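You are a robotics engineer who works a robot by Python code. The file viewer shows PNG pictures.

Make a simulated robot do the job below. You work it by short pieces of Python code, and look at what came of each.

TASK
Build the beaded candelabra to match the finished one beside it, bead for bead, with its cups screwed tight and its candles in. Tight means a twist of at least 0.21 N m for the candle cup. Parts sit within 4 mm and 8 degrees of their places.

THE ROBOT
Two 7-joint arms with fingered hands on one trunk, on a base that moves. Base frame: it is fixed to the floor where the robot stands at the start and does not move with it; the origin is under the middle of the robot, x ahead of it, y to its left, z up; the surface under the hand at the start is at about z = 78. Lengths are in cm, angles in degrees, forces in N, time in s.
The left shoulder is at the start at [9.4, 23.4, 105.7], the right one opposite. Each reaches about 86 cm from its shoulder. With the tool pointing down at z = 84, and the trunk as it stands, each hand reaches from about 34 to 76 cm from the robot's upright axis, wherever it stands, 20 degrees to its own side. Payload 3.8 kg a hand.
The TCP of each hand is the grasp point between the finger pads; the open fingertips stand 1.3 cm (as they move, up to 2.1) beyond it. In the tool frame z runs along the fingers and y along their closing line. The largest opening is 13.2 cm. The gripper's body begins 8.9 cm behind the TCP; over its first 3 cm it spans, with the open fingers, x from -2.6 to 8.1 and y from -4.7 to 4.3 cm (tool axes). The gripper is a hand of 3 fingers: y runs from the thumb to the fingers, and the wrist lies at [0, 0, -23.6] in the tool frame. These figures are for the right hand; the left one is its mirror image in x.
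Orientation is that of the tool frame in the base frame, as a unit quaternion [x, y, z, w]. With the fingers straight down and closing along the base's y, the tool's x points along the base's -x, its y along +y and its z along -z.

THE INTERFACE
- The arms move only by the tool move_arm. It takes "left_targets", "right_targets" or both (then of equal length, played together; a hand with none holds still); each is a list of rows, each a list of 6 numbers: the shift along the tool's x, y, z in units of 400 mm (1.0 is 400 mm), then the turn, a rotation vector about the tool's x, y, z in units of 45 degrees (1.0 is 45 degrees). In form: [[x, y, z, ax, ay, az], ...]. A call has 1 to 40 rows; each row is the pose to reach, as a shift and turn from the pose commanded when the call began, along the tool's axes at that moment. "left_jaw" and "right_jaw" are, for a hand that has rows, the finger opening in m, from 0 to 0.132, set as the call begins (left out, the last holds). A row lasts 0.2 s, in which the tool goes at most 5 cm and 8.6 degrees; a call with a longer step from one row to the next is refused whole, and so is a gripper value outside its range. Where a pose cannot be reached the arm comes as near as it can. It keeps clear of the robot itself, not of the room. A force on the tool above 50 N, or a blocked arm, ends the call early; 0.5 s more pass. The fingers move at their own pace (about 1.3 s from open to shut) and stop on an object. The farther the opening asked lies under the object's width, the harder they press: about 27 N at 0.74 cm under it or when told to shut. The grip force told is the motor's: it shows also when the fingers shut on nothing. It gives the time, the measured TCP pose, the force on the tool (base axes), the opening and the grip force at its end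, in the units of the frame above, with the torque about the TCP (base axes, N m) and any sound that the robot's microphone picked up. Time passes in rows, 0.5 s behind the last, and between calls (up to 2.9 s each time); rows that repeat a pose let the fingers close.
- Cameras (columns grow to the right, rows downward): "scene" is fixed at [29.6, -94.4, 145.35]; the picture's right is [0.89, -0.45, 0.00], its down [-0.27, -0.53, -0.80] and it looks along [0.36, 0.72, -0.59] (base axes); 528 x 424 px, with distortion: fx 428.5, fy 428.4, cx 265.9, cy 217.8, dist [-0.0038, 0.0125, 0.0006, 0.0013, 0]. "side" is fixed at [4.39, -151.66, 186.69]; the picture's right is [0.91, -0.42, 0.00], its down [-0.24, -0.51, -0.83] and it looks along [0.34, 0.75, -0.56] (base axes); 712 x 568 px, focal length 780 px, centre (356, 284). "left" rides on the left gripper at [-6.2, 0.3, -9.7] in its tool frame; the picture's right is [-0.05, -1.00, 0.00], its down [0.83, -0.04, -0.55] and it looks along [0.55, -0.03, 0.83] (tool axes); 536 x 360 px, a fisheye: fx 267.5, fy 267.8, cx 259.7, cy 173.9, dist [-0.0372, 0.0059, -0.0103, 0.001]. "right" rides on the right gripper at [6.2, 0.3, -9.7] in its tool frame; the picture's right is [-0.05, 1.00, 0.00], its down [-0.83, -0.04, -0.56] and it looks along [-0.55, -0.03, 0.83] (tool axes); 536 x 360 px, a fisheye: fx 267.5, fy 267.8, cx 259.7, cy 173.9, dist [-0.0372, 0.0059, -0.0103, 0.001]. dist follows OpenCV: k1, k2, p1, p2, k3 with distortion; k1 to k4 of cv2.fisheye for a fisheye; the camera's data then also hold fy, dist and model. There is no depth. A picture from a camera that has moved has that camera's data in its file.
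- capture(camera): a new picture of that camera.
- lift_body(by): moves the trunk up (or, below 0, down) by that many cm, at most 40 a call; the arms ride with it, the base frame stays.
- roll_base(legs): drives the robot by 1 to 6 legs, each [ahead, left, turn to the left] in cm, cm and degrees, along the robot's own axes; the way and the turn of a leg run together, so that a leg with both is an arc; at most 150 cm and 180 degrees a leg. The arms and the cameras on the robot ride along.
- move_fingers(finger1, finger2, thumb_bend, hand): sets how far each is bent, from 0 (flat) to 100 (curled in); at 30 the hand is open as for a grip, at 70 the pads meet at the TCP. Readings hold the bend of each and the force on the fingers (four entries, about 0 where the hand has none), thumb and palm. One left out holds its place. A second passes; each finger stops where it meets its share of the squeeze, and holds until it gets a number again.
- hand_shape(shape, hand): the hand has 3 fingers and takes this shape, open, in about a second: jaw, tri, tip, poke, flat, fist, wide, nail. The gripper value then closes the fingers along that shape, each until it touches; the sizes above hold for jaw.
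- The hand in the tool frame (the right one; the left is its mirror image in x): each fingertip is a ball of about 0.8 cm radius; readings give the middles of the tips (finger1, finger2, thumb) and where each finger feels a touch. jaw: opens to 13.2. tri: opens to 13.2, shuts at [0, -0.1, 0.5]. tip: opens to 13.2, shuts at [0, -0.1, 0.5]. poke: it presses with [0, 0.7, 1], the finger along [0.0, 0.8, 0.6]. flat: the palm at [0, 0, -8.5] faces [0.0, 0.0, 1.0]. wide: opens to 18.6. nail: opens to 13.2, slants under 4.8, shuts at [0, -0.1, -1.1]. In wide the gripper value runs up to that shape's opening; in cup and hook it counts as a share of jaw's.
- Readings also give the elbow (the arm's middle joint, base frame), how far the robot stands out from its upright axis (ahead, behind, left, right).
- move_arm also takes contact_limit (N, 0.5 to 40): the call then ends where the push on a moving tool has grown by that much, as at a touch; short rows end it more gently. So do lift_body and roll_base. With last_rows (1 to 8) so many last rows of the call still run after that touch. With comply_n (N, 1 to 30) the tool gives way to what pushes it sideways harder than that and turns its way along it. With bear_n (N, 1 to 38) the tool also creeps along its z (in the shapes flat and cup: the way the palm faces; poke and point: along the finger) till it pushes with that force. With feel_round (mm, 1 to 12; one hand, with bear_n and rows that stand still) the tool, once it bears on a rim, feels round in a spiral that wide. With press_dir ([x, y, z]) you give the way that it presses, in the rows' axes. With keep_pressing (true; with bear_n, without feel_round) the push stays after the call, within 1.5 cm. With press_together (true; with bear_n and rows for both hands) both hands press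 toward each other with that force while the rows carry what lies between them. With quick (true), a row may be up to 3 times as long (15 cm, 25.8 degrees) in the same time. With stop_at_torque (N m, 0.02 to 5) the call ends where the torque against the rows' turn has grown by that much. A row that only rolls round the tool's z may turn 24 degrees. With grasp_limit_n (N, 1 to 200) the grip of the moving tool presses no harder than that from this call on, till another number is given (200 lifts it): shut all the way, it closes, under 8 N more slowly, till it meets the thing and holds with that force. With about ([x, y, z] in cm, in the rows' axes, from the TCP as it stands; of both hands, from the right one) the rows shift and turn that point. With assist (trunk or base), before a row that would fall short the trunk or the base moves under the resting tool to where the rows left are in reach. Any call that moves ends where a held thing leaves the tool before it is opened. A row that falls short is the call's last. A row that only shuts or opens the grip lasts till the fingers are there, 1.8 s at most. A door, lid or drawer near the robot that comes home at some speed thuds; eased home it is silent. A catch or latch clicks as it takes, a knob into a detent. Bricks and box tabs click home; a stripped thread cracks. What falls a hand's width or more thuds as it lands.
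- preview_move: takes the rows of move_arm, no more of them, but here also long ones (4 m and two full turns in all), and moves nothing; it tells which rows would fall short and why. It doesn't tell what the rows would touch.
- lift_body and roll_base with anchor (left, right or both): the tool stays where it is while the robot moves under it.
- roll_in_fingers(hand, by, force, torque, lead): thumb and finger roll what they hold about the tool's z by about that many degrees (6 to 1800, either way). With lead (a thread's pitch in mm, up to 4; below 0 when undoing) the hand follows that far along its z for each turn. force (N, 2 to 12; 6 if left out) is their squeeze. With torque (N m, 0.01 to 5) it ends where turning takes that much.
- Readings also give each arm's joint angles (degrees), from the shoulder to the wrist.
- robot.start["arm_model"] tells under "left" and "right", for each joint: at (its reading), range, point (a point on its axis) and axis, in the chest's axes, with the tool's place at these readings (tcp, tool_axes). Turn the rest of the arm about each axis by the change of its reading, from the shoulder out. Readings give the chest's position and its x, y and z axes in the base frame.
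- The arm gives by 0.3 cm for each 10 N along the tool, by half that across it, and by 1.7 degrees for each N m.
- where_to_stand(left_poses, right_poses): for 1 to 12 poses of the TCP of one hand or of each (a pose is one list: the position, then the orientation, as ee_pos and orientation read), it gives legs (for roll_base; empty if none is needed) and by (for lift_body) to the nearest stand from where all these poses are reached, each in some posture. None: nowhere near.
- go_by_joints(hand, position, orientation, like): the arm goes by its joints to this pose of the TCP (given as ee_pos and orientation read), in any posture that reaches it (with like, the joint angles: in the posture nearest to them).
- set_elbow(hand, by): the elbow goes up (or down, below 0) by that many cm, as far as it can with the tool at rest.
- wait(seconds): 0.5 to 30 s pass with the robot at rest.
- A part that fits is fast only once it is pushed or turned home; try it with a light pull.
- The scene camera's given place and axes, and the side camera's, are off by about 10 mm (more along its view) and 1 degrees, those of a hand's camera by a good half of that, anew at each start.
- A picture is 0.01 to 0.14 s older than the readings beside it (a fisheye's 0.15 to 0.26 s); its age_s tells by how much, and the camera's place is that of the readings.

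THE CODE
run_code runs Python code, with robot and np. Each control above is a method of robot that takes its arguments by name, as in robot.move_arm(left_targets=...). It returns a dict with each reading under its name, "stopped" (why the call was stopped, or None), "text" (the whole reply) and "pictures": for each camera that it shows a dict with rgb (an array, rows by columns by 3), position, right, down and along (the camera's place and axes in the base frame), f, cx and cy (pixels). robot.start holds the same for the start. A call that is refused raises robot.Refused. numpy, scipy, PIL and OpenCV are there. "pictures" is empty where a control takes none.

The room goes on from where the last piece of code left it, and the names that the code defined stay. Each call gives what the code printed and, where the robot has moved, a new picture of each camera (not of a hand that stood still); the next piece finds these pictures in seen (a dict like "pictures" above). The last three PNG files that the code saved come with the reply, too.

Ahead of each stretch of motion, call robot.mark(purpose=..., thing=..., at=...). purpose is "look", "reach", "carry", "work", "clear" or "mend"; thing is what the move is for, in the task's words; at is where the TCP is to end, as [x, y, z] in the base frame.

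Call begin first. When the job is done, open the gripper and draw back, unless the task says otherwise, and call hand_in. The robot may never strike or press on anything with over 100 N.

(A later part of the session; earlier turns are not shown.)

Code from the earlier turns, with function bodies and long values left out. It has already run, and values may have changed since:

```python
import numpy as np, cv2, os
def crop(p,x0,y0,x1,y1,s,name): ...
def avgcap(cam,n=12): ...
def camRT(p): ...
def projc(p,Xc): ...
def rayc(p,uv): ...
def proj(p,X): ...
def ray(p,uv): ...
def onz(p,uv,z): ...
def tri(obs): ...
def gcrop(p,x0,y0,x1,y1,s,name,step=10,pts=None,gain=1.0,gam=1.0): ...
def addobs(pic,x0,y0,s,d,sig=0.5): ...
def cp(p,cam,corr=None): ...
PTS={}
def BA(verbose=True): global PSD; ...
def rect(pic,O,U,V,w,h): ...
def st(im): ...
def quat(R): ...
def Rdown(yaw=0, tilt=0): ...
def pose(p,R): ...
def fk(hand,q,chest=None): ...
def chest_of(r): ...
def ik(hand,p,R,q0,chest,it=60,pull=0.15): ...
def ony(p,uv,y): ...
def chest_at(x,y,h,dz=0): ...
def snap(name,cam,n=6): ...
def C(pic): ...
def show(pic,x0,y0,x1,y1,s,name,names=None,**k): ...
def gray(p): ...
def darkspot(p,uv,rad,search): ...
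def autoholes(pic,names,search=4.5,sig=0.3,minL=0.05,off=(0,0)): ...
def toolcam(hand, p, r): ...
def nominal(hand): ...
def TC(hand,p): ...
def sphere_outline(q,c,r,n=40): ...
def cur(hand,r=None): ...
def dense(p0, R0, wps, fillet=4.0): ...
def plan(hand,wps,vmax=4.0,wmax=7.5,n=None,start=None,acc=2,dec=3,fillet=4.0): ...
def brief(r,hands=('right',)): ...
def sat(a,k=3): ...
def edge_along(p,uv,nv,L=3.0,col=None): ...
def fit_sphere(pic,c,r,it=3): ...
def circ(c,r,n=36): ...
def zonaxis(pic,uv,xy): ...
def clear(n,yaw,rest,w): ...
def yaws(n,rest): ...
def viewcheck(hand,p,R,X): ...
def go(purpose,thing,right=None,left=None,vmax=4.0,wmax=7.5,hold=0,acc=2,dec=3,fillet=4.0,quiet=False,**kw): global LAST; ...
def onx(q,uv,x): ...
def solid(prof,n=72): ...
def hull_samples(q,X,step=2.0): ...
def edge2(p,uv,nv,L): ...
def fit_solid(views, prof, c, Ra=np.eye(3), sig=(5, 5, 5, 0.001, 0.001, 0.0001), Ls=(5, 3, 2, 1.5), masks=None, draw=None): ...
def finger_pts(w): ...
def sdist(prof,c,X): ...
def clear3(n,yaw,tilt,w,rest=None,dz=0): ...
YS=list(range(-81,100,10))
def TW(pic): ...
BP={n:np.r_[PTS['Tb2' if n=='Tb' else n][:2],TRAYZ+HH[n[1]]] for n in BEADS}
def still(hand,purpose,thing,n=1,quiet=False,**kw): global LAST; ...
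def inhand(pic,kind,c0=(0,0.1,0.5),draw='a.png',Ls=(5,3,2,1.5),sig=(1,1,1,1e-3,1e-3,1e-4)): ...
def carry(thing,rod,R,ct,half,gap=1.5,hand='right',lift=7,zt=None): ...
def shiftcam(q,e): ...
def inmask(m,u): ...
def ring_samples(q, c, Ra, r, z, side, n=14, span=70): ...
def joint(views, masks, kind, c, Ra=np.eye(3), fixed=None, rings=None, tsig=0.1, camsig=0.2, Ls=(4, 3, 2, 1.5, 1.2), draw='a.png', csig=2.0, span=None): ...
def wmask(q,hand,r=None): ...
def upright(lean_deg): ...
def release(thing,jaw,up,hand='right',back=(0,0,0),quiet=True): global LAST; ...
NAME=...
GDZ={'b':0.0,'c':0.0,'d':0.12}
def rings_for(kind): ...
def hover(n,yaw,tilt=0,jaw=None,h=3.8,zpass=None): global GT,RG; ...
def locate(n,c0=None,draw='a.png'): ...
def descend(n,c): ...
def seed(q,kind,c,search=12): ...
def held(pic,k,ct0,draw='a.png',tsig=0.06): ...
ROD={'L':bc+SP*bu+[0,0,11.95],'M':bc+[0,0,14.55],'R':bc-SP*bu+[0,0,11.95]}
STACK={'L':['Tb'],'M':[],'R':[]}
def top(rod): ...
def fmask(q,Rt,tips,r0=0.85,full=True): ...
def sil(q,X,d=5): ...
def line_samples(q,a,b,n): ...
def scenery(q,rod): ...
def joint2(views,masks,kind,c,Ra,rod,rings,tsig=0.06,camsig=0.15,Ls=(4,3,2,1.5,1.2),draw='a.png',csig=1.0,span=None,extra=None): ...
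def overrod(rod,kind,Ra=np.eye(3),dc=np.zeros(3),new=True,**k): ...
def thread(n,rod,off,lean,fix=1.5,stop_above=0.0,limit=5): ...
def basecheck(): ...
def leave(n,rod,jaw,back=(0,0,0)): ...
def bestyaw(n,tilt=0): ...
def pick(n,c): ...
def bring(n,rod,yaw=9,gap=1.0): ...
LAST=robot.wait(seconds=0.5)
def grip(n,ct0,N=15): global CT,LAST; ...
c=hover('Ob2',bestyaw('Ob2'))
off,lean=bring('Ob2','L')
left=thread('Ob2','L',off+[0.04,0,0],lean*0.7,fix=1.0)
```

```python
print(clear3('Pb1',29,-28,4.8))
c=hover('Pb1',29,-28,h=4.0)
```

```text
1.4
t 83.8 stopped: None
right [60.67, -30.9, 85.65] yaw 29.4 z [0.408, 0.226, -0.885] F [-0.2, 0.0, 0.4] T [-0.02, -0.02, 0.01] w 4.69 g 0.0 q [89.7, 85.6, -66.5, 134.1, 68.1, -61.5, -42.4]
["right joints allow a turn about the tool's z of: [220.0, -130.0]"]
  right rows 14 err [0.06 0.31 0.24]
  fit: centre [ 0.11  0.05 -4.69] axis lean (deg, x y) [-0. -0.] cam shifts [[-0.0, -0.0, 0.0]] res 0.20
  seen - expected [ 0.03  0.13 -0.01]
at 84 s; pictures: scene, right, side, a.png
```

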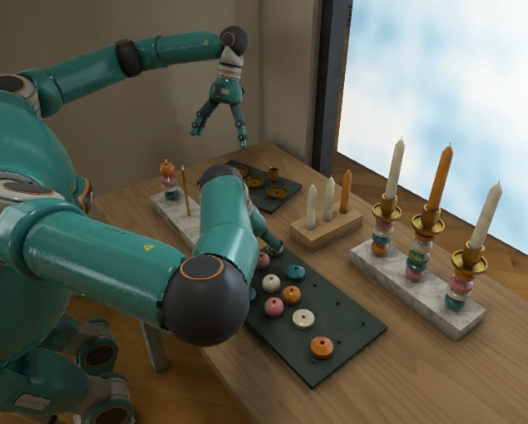

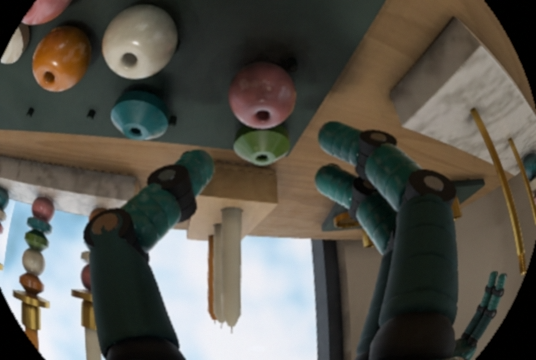

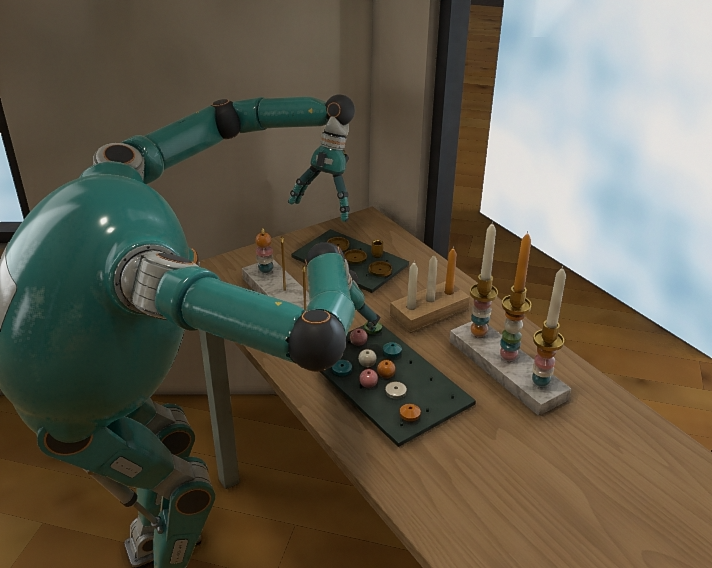

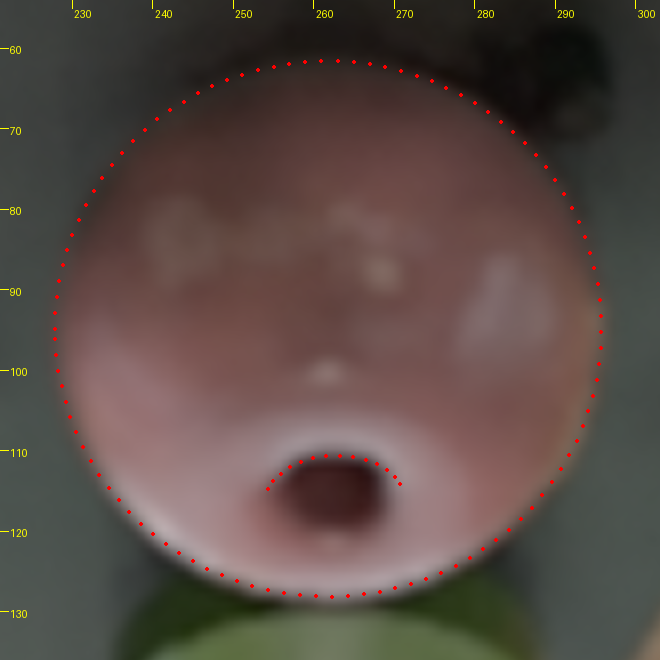

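```python
def hand_spheres(hand,w,load=None):
    Y=w/2+0.8; out=[]; sx=1 if hand=='right' else -1
    for x,sg in[(1.2,1),(-1.2,1),(0,-1)]:
        J=np.array([(x,sg*Y,0.5,0.8),(x,sg*(Y*0.85+1.9),-1.2,0.9),(x,sg*(Y*0.45+4.2),-4.5,1.05),(x,sg*3.4,-8.3,1.15)])
        for a,b in zip(J[:-1],J[1:]): out+=list(np.linspace(a,b,4)[:-1])
    for x in(-1.5,1.5):
        for y in(-3.3,-1.1,1.1,3.3):
            for z in(-9.8,-12.3): out.append((x,y,z,1.3))
    out+=[(sx*7.0,0.3,-10.9,2.2),(sx*4.5,0.3,-12,1.2),(-sx*2.9,0,-12,1.2),(0,0,-16.5,3.6),(0,0,-20,3.8),(0,0,-23.6,4.2)]
    if load is not None: out+=list(load)
    return np.array(out,float)
OBST={}
def obstacles():
    o=dict(OBST)
    for k in 'LMR':
        o['rod'+k]=(ROD[k][:2],0.3,ROD[k][2])
        if STACK[k]: o['stack'+k]=(ROD[k][:2],2.1,top(k))
    return o
for i,k in enumerate(['c1t','c2t','c3t']): OBST['candle%d'%(i+1)]=(PTS[k][:2].copy(),1.1,94.8)
for k in ['mc1','mc2','mc3']: OBST[k]=(PTS[k][:2].copy(),3.0,PTS[k][2]+1)
def pathclear(hand,Pp,Rr,w,load=None,skip=()):
    Sp=hand_spheres(hand,w,load); p0,R0=cur(hand); Pp=np.vstack([p0,Pp]); Rr=np.concatenate([[R0],Rr]); best={}
    for i in range(len(Pp)-1):
        for f in(0.33,0.67,1):
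            X=(1-f)*(Pp[i]+Sp[:,:3]@Rr[i].T)+f*(Pp[i+1]+Sp[:,:3]@Rr[i+1].T)
            for k,(xy,r,zt) in obstacles().items():
                if k in skip: continue
                a=np.linalg.norm(X[:,:2]-xy,axis=1)-r; b=X[:,2]-zt
                d=(np.where((a>0)&(b>0),np.hypot(a,b),np.maximum(a,b))-Sp[:,3]).min()
                if d<best.get(k,(9,))[0]: best[k]=(round(float(d),1),i)
    return {k:v for k,v in best.items() if v[0]<2.5}
_go=go
def go(purpose,thing,right=None,left=None,load=None,need=None,skip=(),**kw):
    if need is not None:
        for h,w in(('right',right),('left',left)):
            if w:
                _,Pp,Rr=plan(h,w,kw.get('vmax',4.0),kw.get('wmax',7.5),fillet=kw.get('fillet',4.0))
                cl=pathclear(h,Pp,Rr,max(LAST[h+'_width'],100*kw.get(h+'_jaw',0)),load if h==('right' if right else 'left') else None,skip); print('  room',h,cl)
                if cl and min(v[0] for v in cl.values())<need: raise RuntimeError('too close')
    return _go(purpose,thing,right=right,left=left,**kw)
def carry(thing,rod,R,ct,half,gap=1.5,hand='right',lift=None,zt=None,rad=1.9):
    p,R0=cur(hand); tgt=ROD[rod]+[0,0,half+gap]-R@ct+[0.12,0.08,0]
    zt=zt or max(tgt[2]+2.2,ROD['M'][2]+half+2.5 if rod=='L' else 0)
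    d=tgt-p; d[2]=0; L=np.linalg.norm(d); u=d/L
    lift=lift or (7 if p[1]<-41 else 11)
    w1=p+[0,0,lift]; w2=np.r_[(tgt-u*min(16,L*0.68))[:2],zt+0.5]; w3=np.r_[tgt[:2],zt]
    load=[np.r_[ct+0,min(half,rad)]]+[np.r_[ct+(rad-min(half,0.8))*np.array([np.cos(a),np.sin(a),0]),min(half,0.8)] for a in np.arange(8)*np.pi/4]
    return go('carry',thing,**{hand:[(w1,R0,5.0),(w2,None,8.0),(w3,R,3.0),(tgt,R)]},load=load,need=0.8)
def hover(n,yaw,tilt=0,jaw=None,h=3.8,zpass=None):
    global RG,GT
    RG=Rdown(yaw,tilt); GT=np.array([0,0.13,0.5]); g=BP[n]+[0,0,GDZ[n[1]]]-RG@GT; p,R=cur('right'); t=g+[0,0,h]
    zp=zpass or max(p[2],99.3 if p[1]>-5 else 96.5); u=np.r_[(t-p)[:2],0]; L=np.linalg.norm(u); u/=L
    f=np.clip((-26-p[1])/u[1],0.3*L,0.78*L)
    go('reach',NAME[n],right=[(np.r_[(p+u*2.5)[:2],zp+0.5],None,2.0),(np.r_[(p+u*f)[:2],zp],None,6.0),(t+[0,0,4],RG,4.0),(t,RG)],need=0.7,**({'right_jaw':jaw} if jaw else {}))
    return locate(n)
pick('Pb1',c); os.replace('a.png','c.png')
off,lean=bring('Pb1','M',yaw=29,gap=1.3)
```

```text
t 85.0 stopped: None
right [60.63, -31.22, 81.42] yaw 28.9 z [0.41, 0.222, -0.885] F [0.4, -0.5, 2.2] T [0.0, 0.02, -0.02] w 4.69 g 0.1 q [84.4, 83.4, -68.7, 133.0, 60.3, -58.8, -40.1]
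["right joints allow a turn about the tool's z of: [260.0, -140.0]"]
  right rows 5 err [-0.01 -0.15  0.02]
  fit: centre [ 0.07  0.33 -0.57] axis lean (deg, x y) [-0. -0.] cam shifts [[0.0, -0.0, 0.0]] res 0.21
  before closing, tool frame [0.07 0.26 0.61]
t 86.5 stopped: None
right [60.47, -31.21, 81.63] yaw 28.9 z [0.411, 0.226, -0.883] F [-1.9, 2.6, 1.4] T [0.09, 0.03, 0.0] w 3.14 g 15.6 q [84.4, 83.4, -68.6, 133.0, 60.5, -58.7, -40.1]
["right joints allow a turn about the tool's z of: [260.0, -140.0]"]
  tips [[1.24, 2.45, 0.4], [-1.19, 2.48, 0.55], [0.06, -2.1, 0.28]] ff [6.4, 8.1, 0.1, 0.0, 11.3, 0.0]
  fit: centre [ 0.37  0.58 -0.44] axis lean (deg, x y) [-3.09  1.01] cam shifts [[0.0, 0.0, -0.0]] res 0.19
  held, tool frame [-0.33  0.33  0.67]
  room right {'rodM': (1.3, 12)}
t 90.3 stopped: None
right [51.91, -8.82, 99.17] yaw 28.9 z [0.411, 0.224, -0.884] F [0.3, -0.5, -1.3] T [-0.03, -0.03, -0.02] w 3.01 g 10.6 q [124.1, 45.5, -65.3, 130.7, 82.0, -89.1, -5.2]
["right joints allow a turn about the tool's z of: [180.0, -160.0]"]
  right rows 13 err [ 0.1  -0.17 -0.26]
  fit: from rod tip [ 0.09 -0.31  2.7 ] lean [-3.16 -0.22] cams [[0.01, -0.03, -0.1], [0.09, 0.12, 0.08]] res 0.14
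at 90 s; pictures: scene, right, side, c.png, a.png
```

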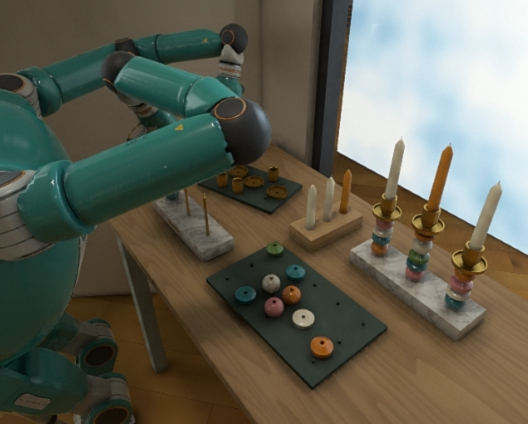

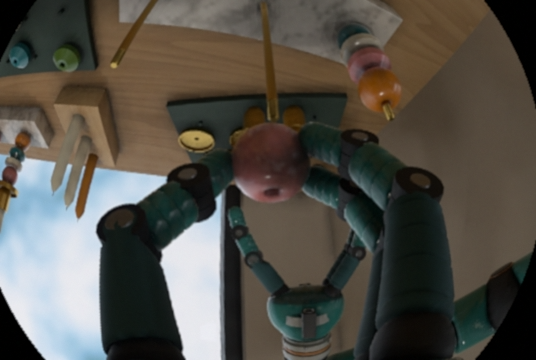

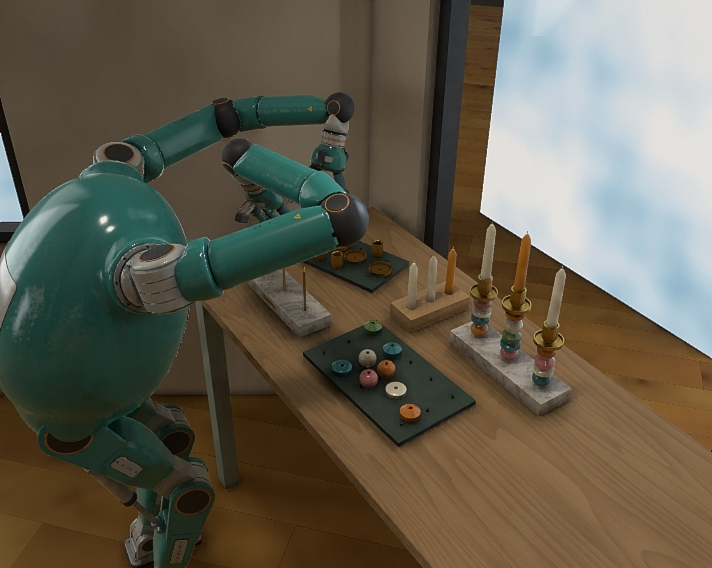

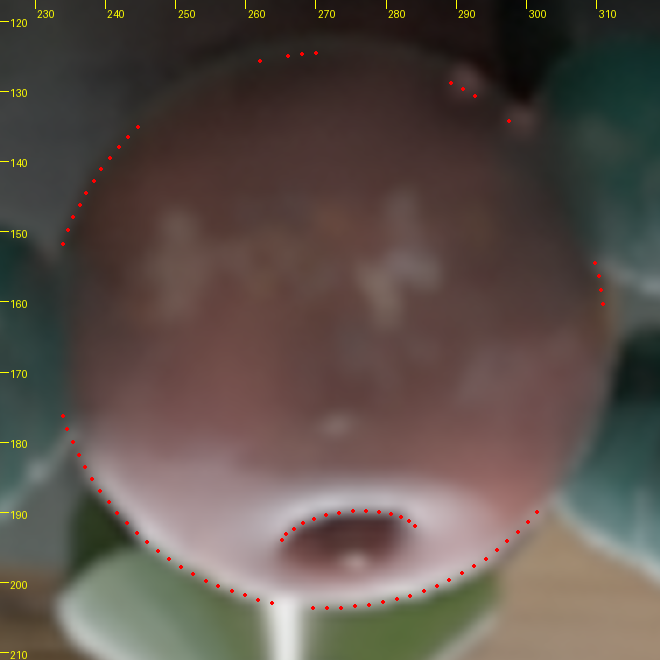

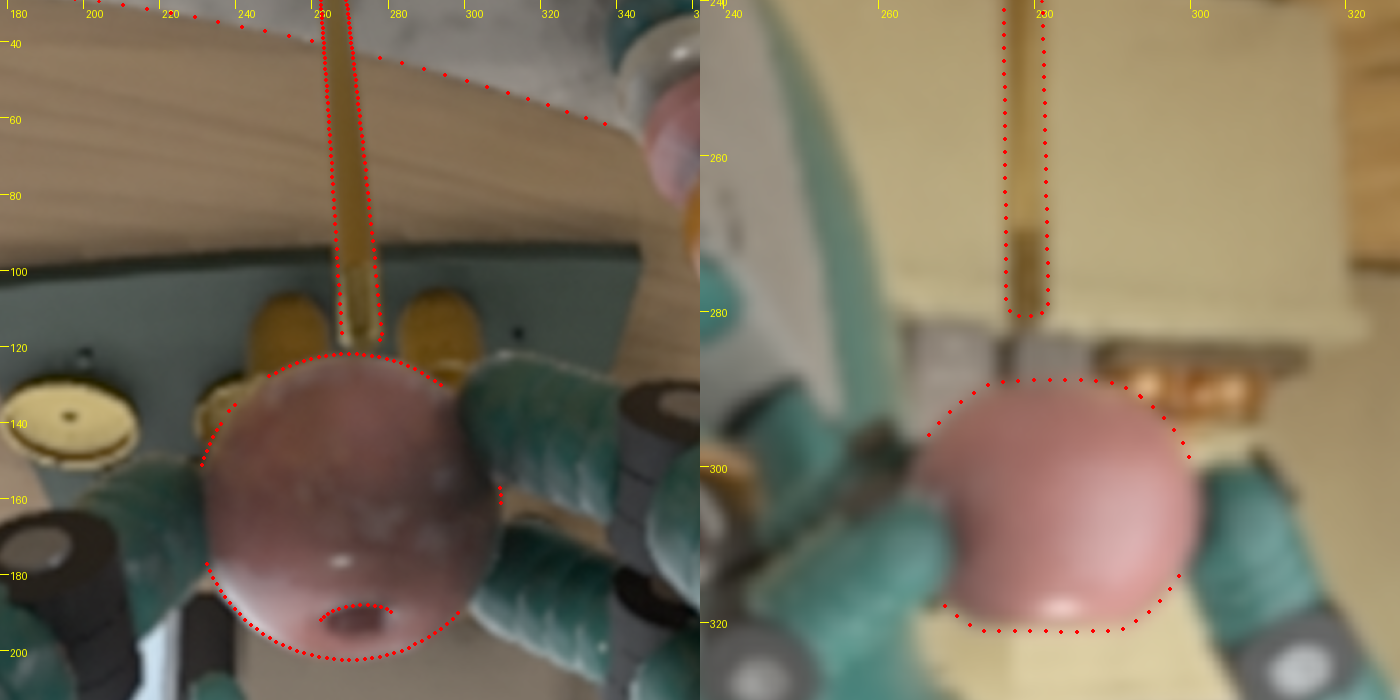

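```python
left=thread('Pb1','M',off,lean*0.85,fix=1.0)
```

```text
t 92.0 stopped: stopped in row 6 (right hand): the force on the tool changed by as much as was asked; the commanded pose now lies on the row's line, as far along as the tool got
right [51.98, -8.46, 97.73] yaw 28.8 z [0.368, 0.228, -0.901] F [0.6, -0.1, -1.2] T [-0.03, -0.02, 0.01] w 2.93 g 10.6 q [122.6, 44.7, -65.6, 129.4, 82.4, -88.1, -5.8]
["right joints allow a turn about the tool's z of: [180.0, -160.0]", "stopped in row 6 (right hand): the force on the tool changed by as much as was asked; the commanded pose now lies on the row's line, as far along as the tool got"]
  right rows 33 err [ 0.14  0.04 14.19]
  still to go 14.19
at 92 s; pictures: scene, right, side, b.png
```

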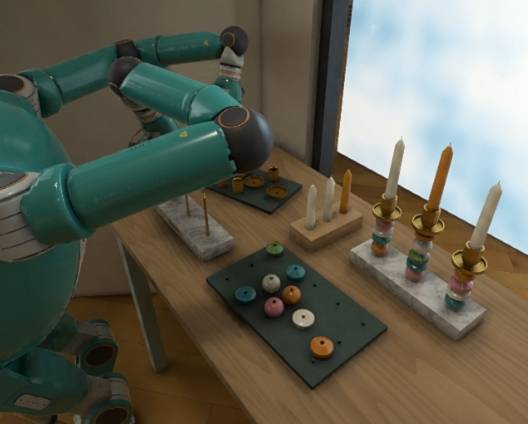

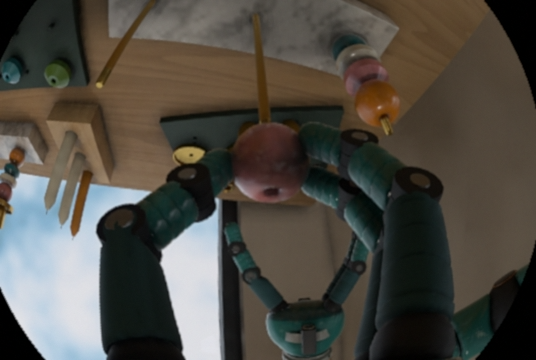

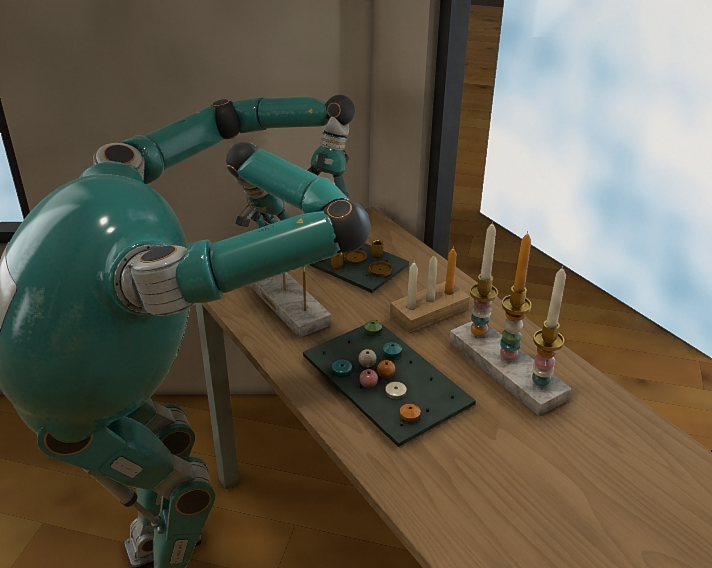

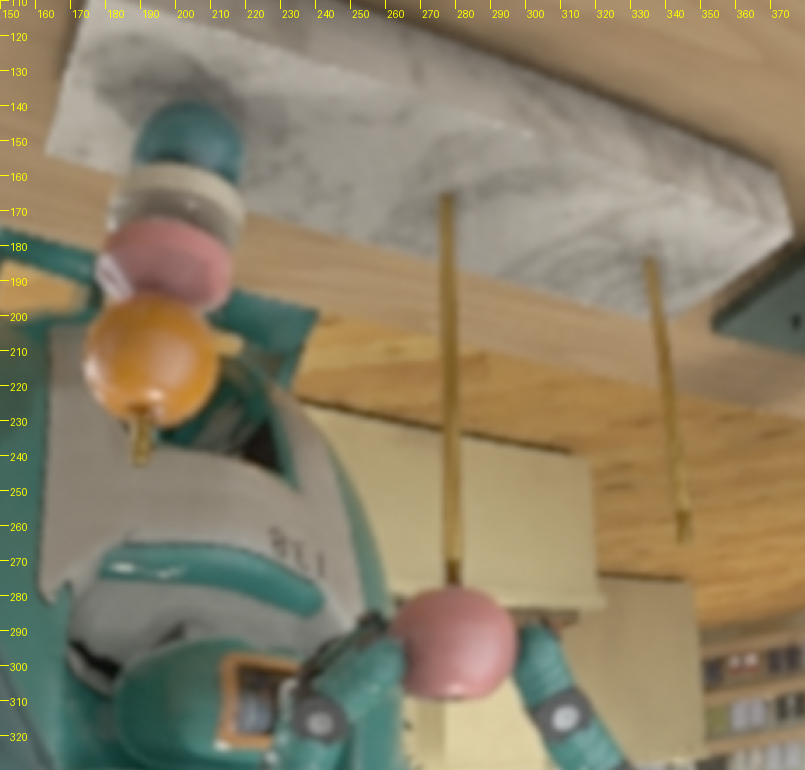

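```python
CT=np.array([-0.15,0.2,0.55])
off,lean=overrod('M','b')
```

```text
fit: from rod tip [-0.13 -0.01  1.45] lean [-0.62 -1.91] cams [[-0.2, -0.04, 0.08], [-0.13, 0.02, 0.11]] res 0.15
at 92 s; pictures: a.png
```

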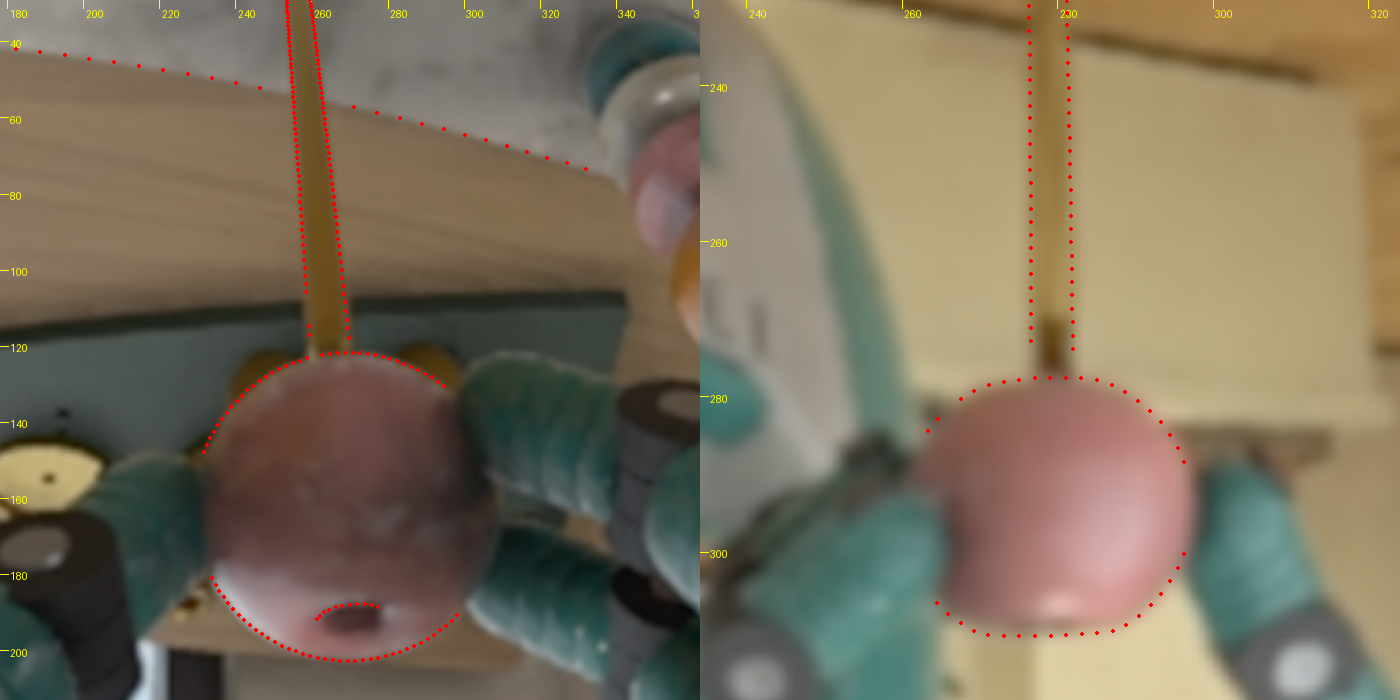

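```python
left=thread('Pb1','M',off*[0.7,1,1],lean*0.7,fix=1.0,limit=6)
```

```text
t 98.7 stopped: None
right [52.05, -8.55, 83.66] yaw 28.9 z [0.361, 0.204, -0.91] F [-3.3, -1.2, 1.0] T [0.05, -0.01, 0.02] w 2.93 g 14.7 q [108.6, 39.1, -80.1, 130.4, 59.5, -83.7, -1.8]
["right joints allow a turn about the tool's z of: [200.0, -220.0]"]
  right rows 31 err [-0.03 -0.11  0.32]
  still to go 0.32
at 99 s; pictures: scene, right, side, b.png
```

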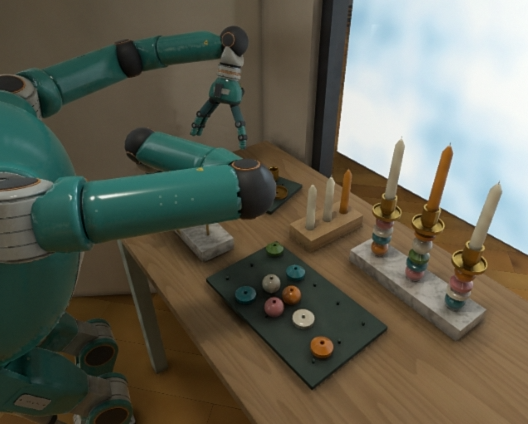

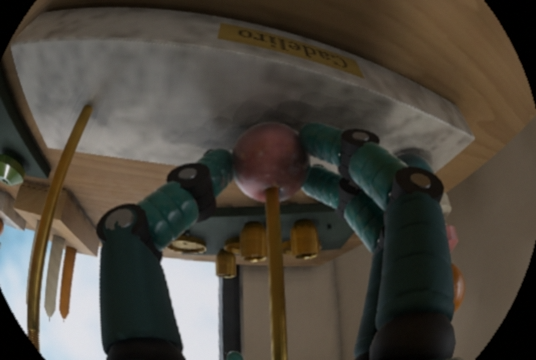

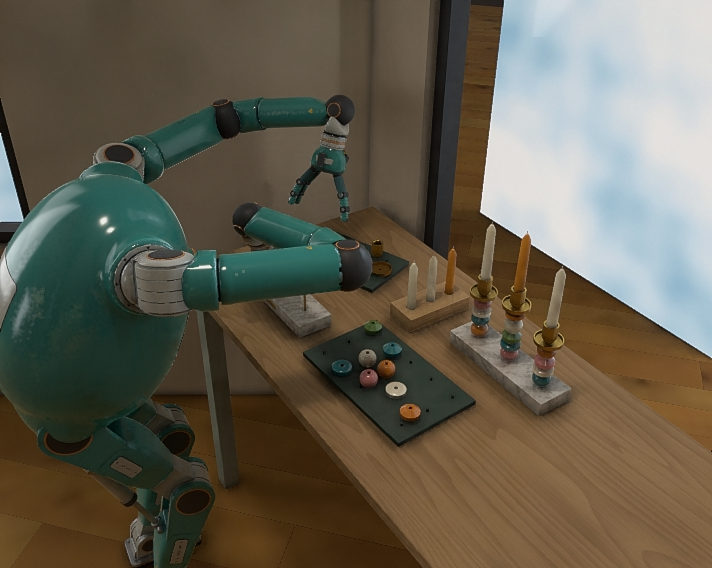

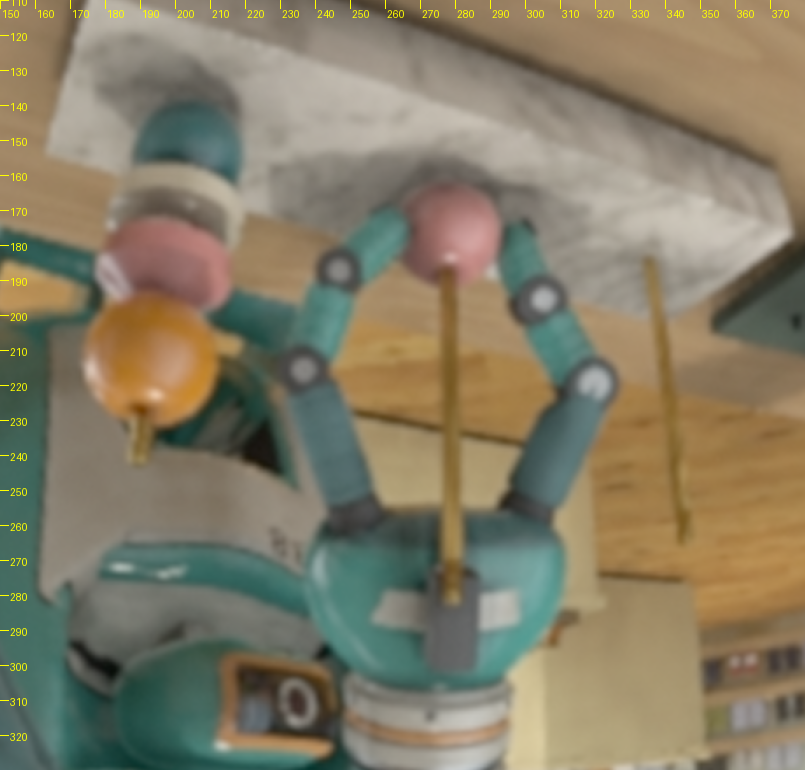

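```python
leave('Pb1','M',0.052,back=(-0.8,-0.45,0))
GDZ['d']=0.22
c=hover('Td',bestyaw('Td'))
```

```text
t 101.3 stopped: None
right [51.22, -8.92, 98.28] yaw 28.9 z [0.361, 0.204, -0.91] F [0.4, -0.1, 0.3] T [-0.01, 0.03, 0.01] w 5.23 g 0.0 q [123.0, 44.6, -64.3, 129.7, 84.6, -90.3, -5.9]
["right joints allow a turn about the tool's z of: [180.0, -160.0]"]
  yaw -6 room 1.3
  room right {'rodM': (2.0, 1)}
t 104.2 stopped: None
right [54.04, -37.8, 84.54] yaw -6.1 z [0.0, 0.004, -1.0] F [-0.7, 0.2, 0.0] T [-0.01, 0.02, 0.01] w 5.23 g 0.0 q [91.1, 85.9, -66.4, 127.6, 91.5, -82.3, -20.3]
["right joints allow a turn about the tool's z of: [190.0, -150.0]"]
  right rows 12 err [0.25 0.13 0.  ]
  fit: centre [ 0.02  0.09 -4.49] axis lean (deg, x y) [-0.  0.] cam shifts [[-0.0, -0.0, -0.0]] res 0.21
  seen - expected [0.26 0.09 0.03]
at 104 s; pictures: scene, right, side, a.png
```

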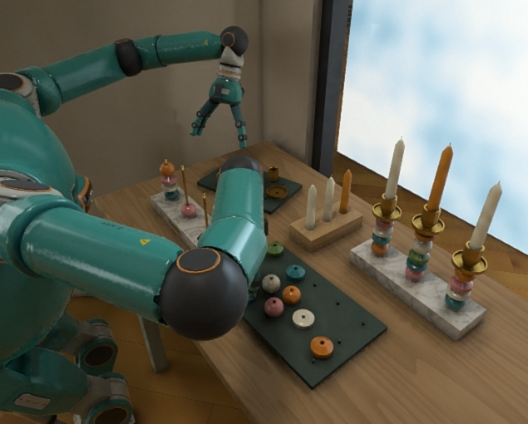

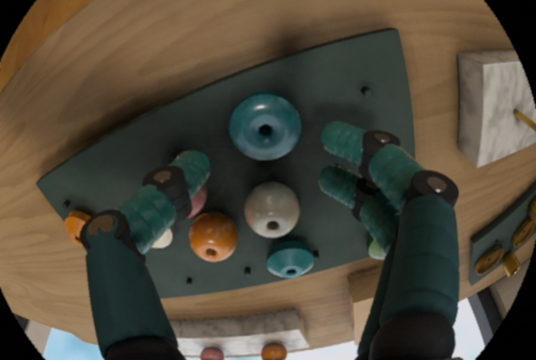

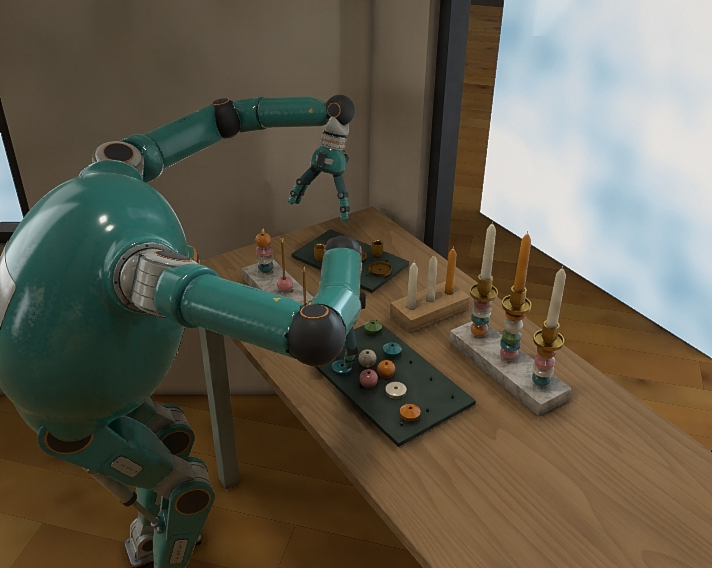

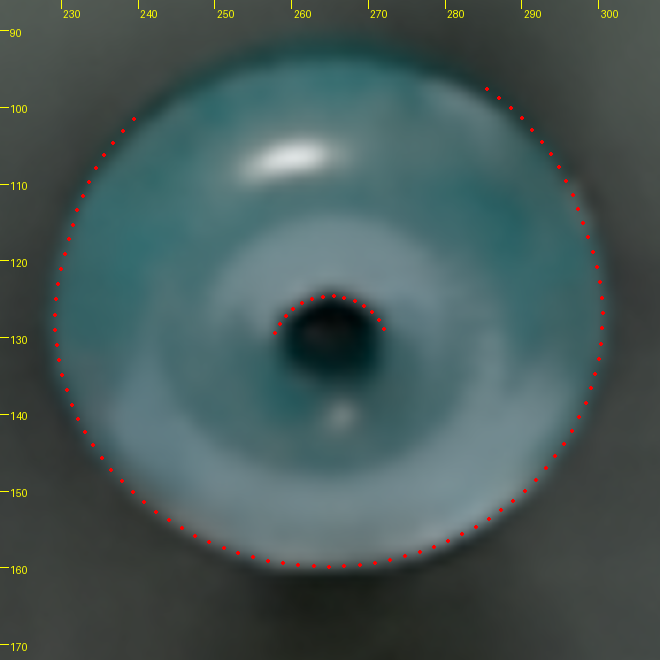

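```python
pick('Td',c); os.replace('a.png','c.png')
off,lean=bring('Td','M',yaw=9,gap=1.0)
```

```text
t 106.3 stopped: None
right [54.08, -38.08, 80.84] yaw -6.1 z [0.0, 0.004, -1.0] F [-0.5, 0.1, -0.2] T [0.05, 0.03, 0.03] w 5.23 g 0.0 q [92.5, 85.7, -73.3, 127.3, 87.8, -77.3, -20.0]
["right joints allow a turn about the tool's z of: [190.0, -150.0]"]
  right rows 8 err [ 0.03 -0.24  0.07]
  fit: centre [-0.17  0.29 -0.67] axis lean (deg, x y) [-0. -0.] cam shifts [[0.0, -0.0, -0.0]] res 0.10
  before closing, tool frame [0.2  0.27 0.67]
t 107.8 stopped: None
right [54.04, -37.94, 80.82] yaw -6.1 z [0.0, 0.004, -1.0] F [0.0, 0.8, 0.9] T [0.04, -0.01, 0.02] w 3.43 g 11.0 q [92.5, 85.7, -73.3, 127.4, 87.8, -77.4, -20.0]
["right joints allow a turn about the tool's z of: [190.0, -150.0]"]
  tips [[1.22, 2.82, 0.5], [-1.18, 2.35, 0.47], [0.02, -2.54, 0.36]] ff [4.8, 3.6, 0.0, 0.1, 7.9, 0.1]
  fit: centre [-0.13  0.22 -0.66] axis lean (deg, x y) [-0.74 -0.18] cam shifts [[-0.0, 0.0, -0.0]] res 0.11
  held, tool frame [0.15 0.2  0.66]
  room right {'rodM': (1.0, 13)}
t 111.0 stopped: None
right [51.92, -8.27, 98.17] yaw 9.4 z [-0.001, -0.008, -1.0] F [-0.9, 0.5, -1.2] T [0.04, 0.0, -0.01] w 3.41 g 14.8 q [124.0, 36.7, -67.3, 104.9, 104.9, -97.0, -2.5]
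["right joints allow a turn about the tool's z of: [200.0, -170.0]"]
  right rows 14 err [-0.44 -0.03 -0.22]
  fit: from rod tip [-0.32 -0.13  1.69] lean [-1.53  0.43] cams [[-0.02, -0.14, 0.1], [-0.09, 0.04, 0.05]] res 0.14
at 111 s; pictures: scene, right, side, c.png, a.png
```

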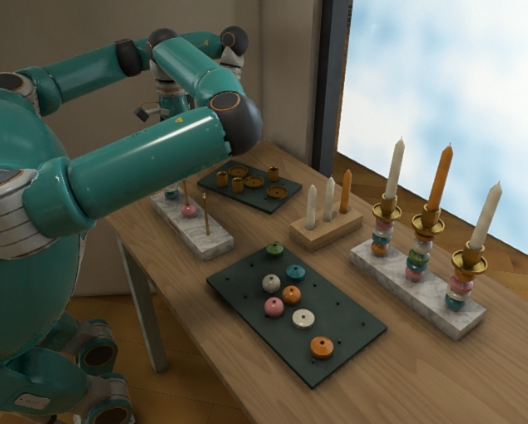

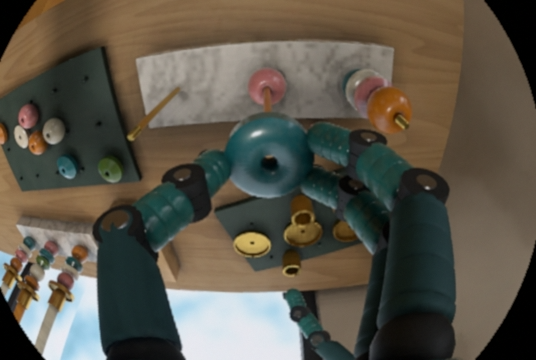

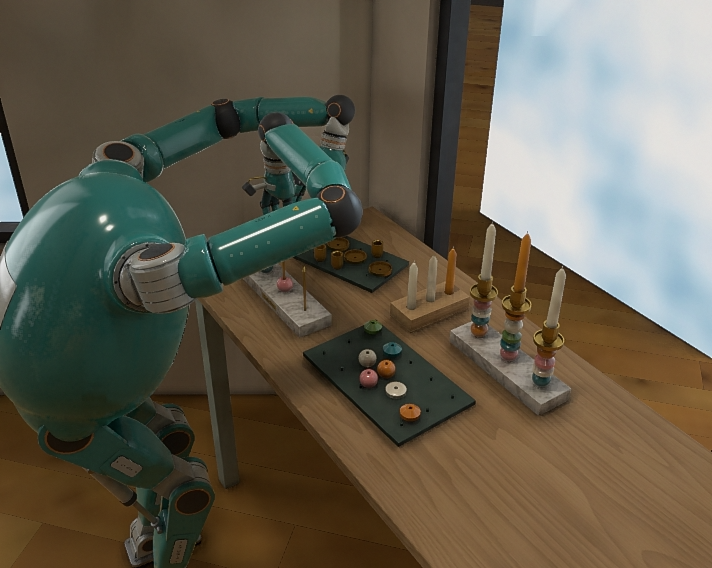

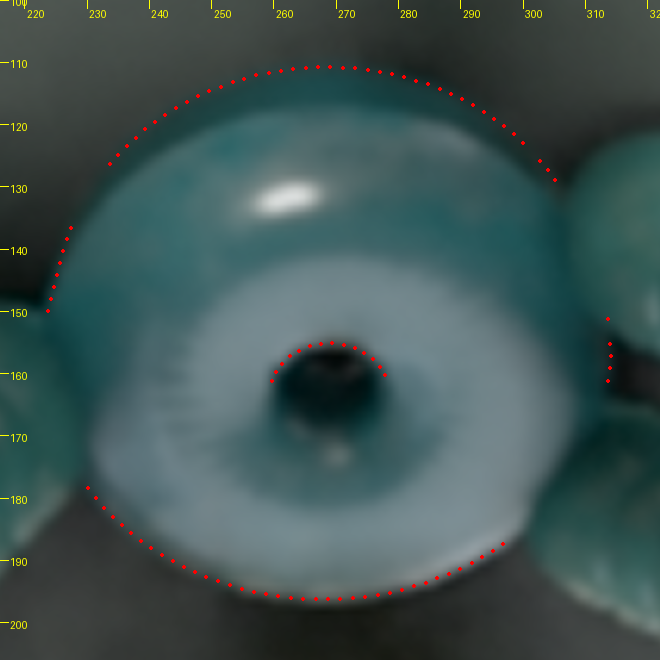

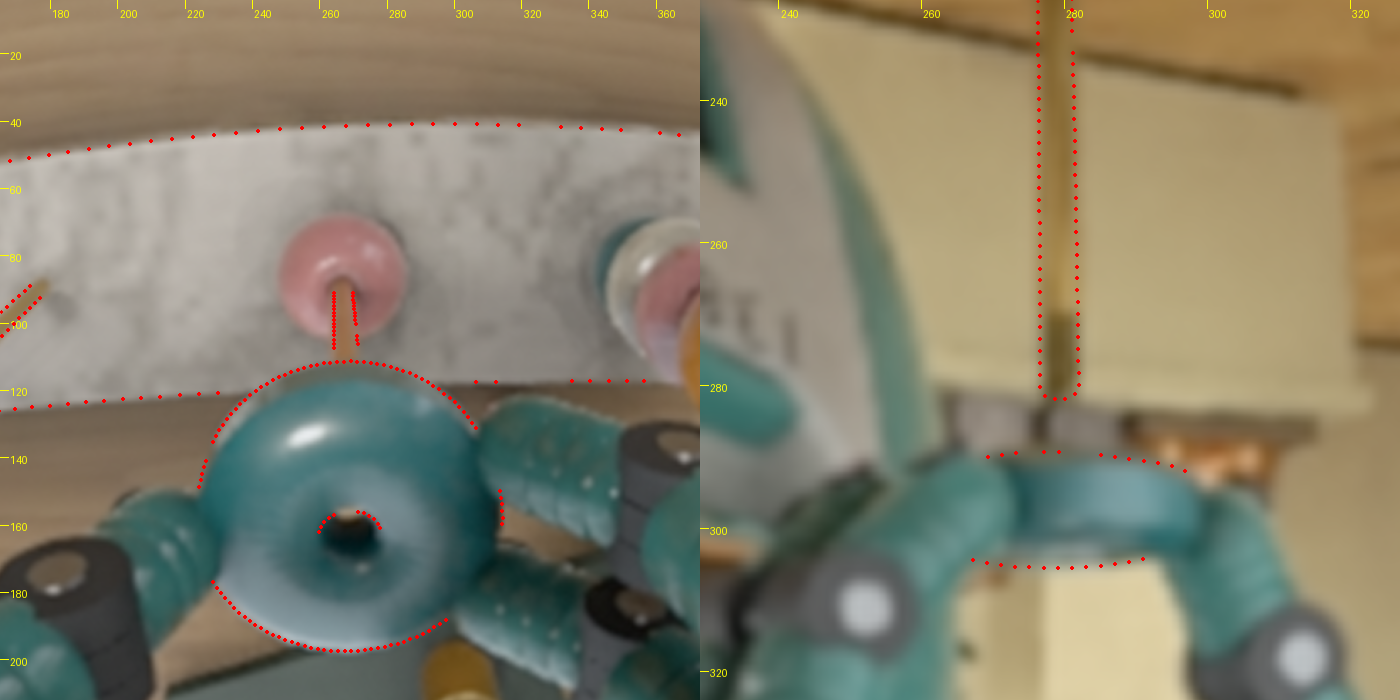

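```python
left=thread('Td','M',off,lean*0.6,fix=1.5,stop_above=1.65)
if left<0.4:
    leave('Td','M',0.051)
    snap('hl','left',3); gcrop(C('hl'),150,110,380,330,3.5,'b.png',gam=0.7)
    c=hover('Gc',bestyaw('Gc'))
```

```text
t 112.4 stopped: stopped in row 5 (right hand): the force on the tool changed by as much as was asked; the commanded pose now lies on the row's line, as far along as the tool got
right [52.22, -8.2, 97.13] yaw 9.3 z [-0.001, -0.008, -1.0] F [0.7, -1.3, -0.4] T [-0.06, -0.04, 0.03] w 3.41 g 15.1 q [123.1, 36.2, -67.9, 104.6, 103.6, -96.5, -2.7]
["right joints allow a turn about the tool's z of: [180.0, -170.0]", "stopped in row 5 (right hand): the force on the tool changed by as much as was asked; the commanded pose now lies on the row's line, as far along as the tool got"]
  right rows 22 err [-0.01 -0.06  9.52]
  still to go 9.52
at 112 s; pictures: scene, right, side, b.png
```

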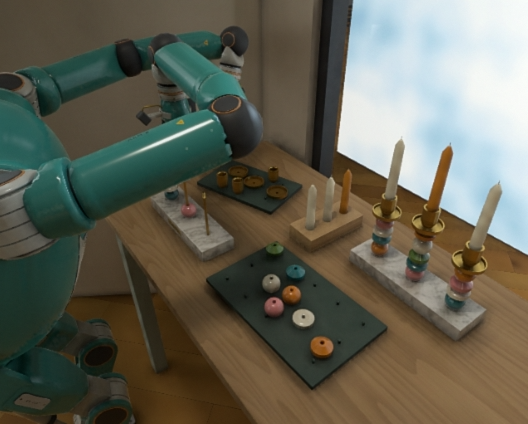

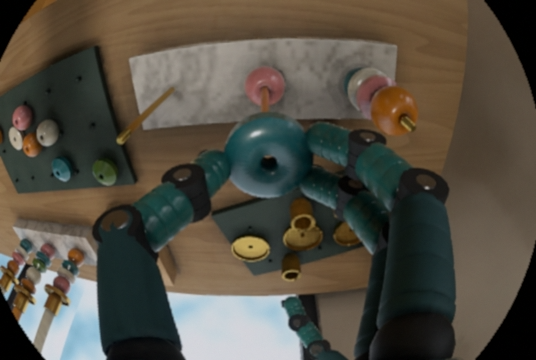

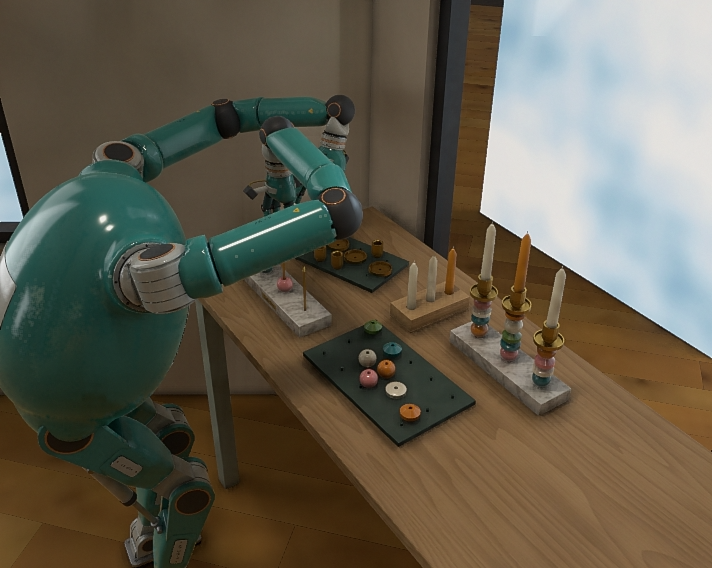

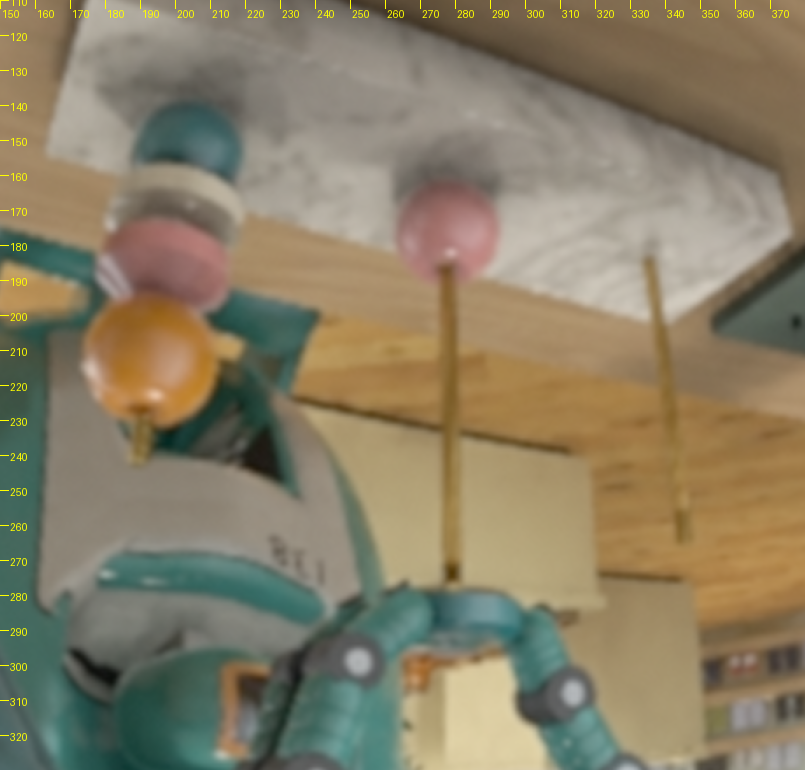

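```python
off,lean=overrod('M','d')
```

```text
fit: from rod tip [0.01 0.07 0.54] lean [-0.88  1.21] cams [[0.02, 0.01, -0.02], [-0.11, 0.01, 0.05]] res 0.14
at 112 s; pictures: a.png
```

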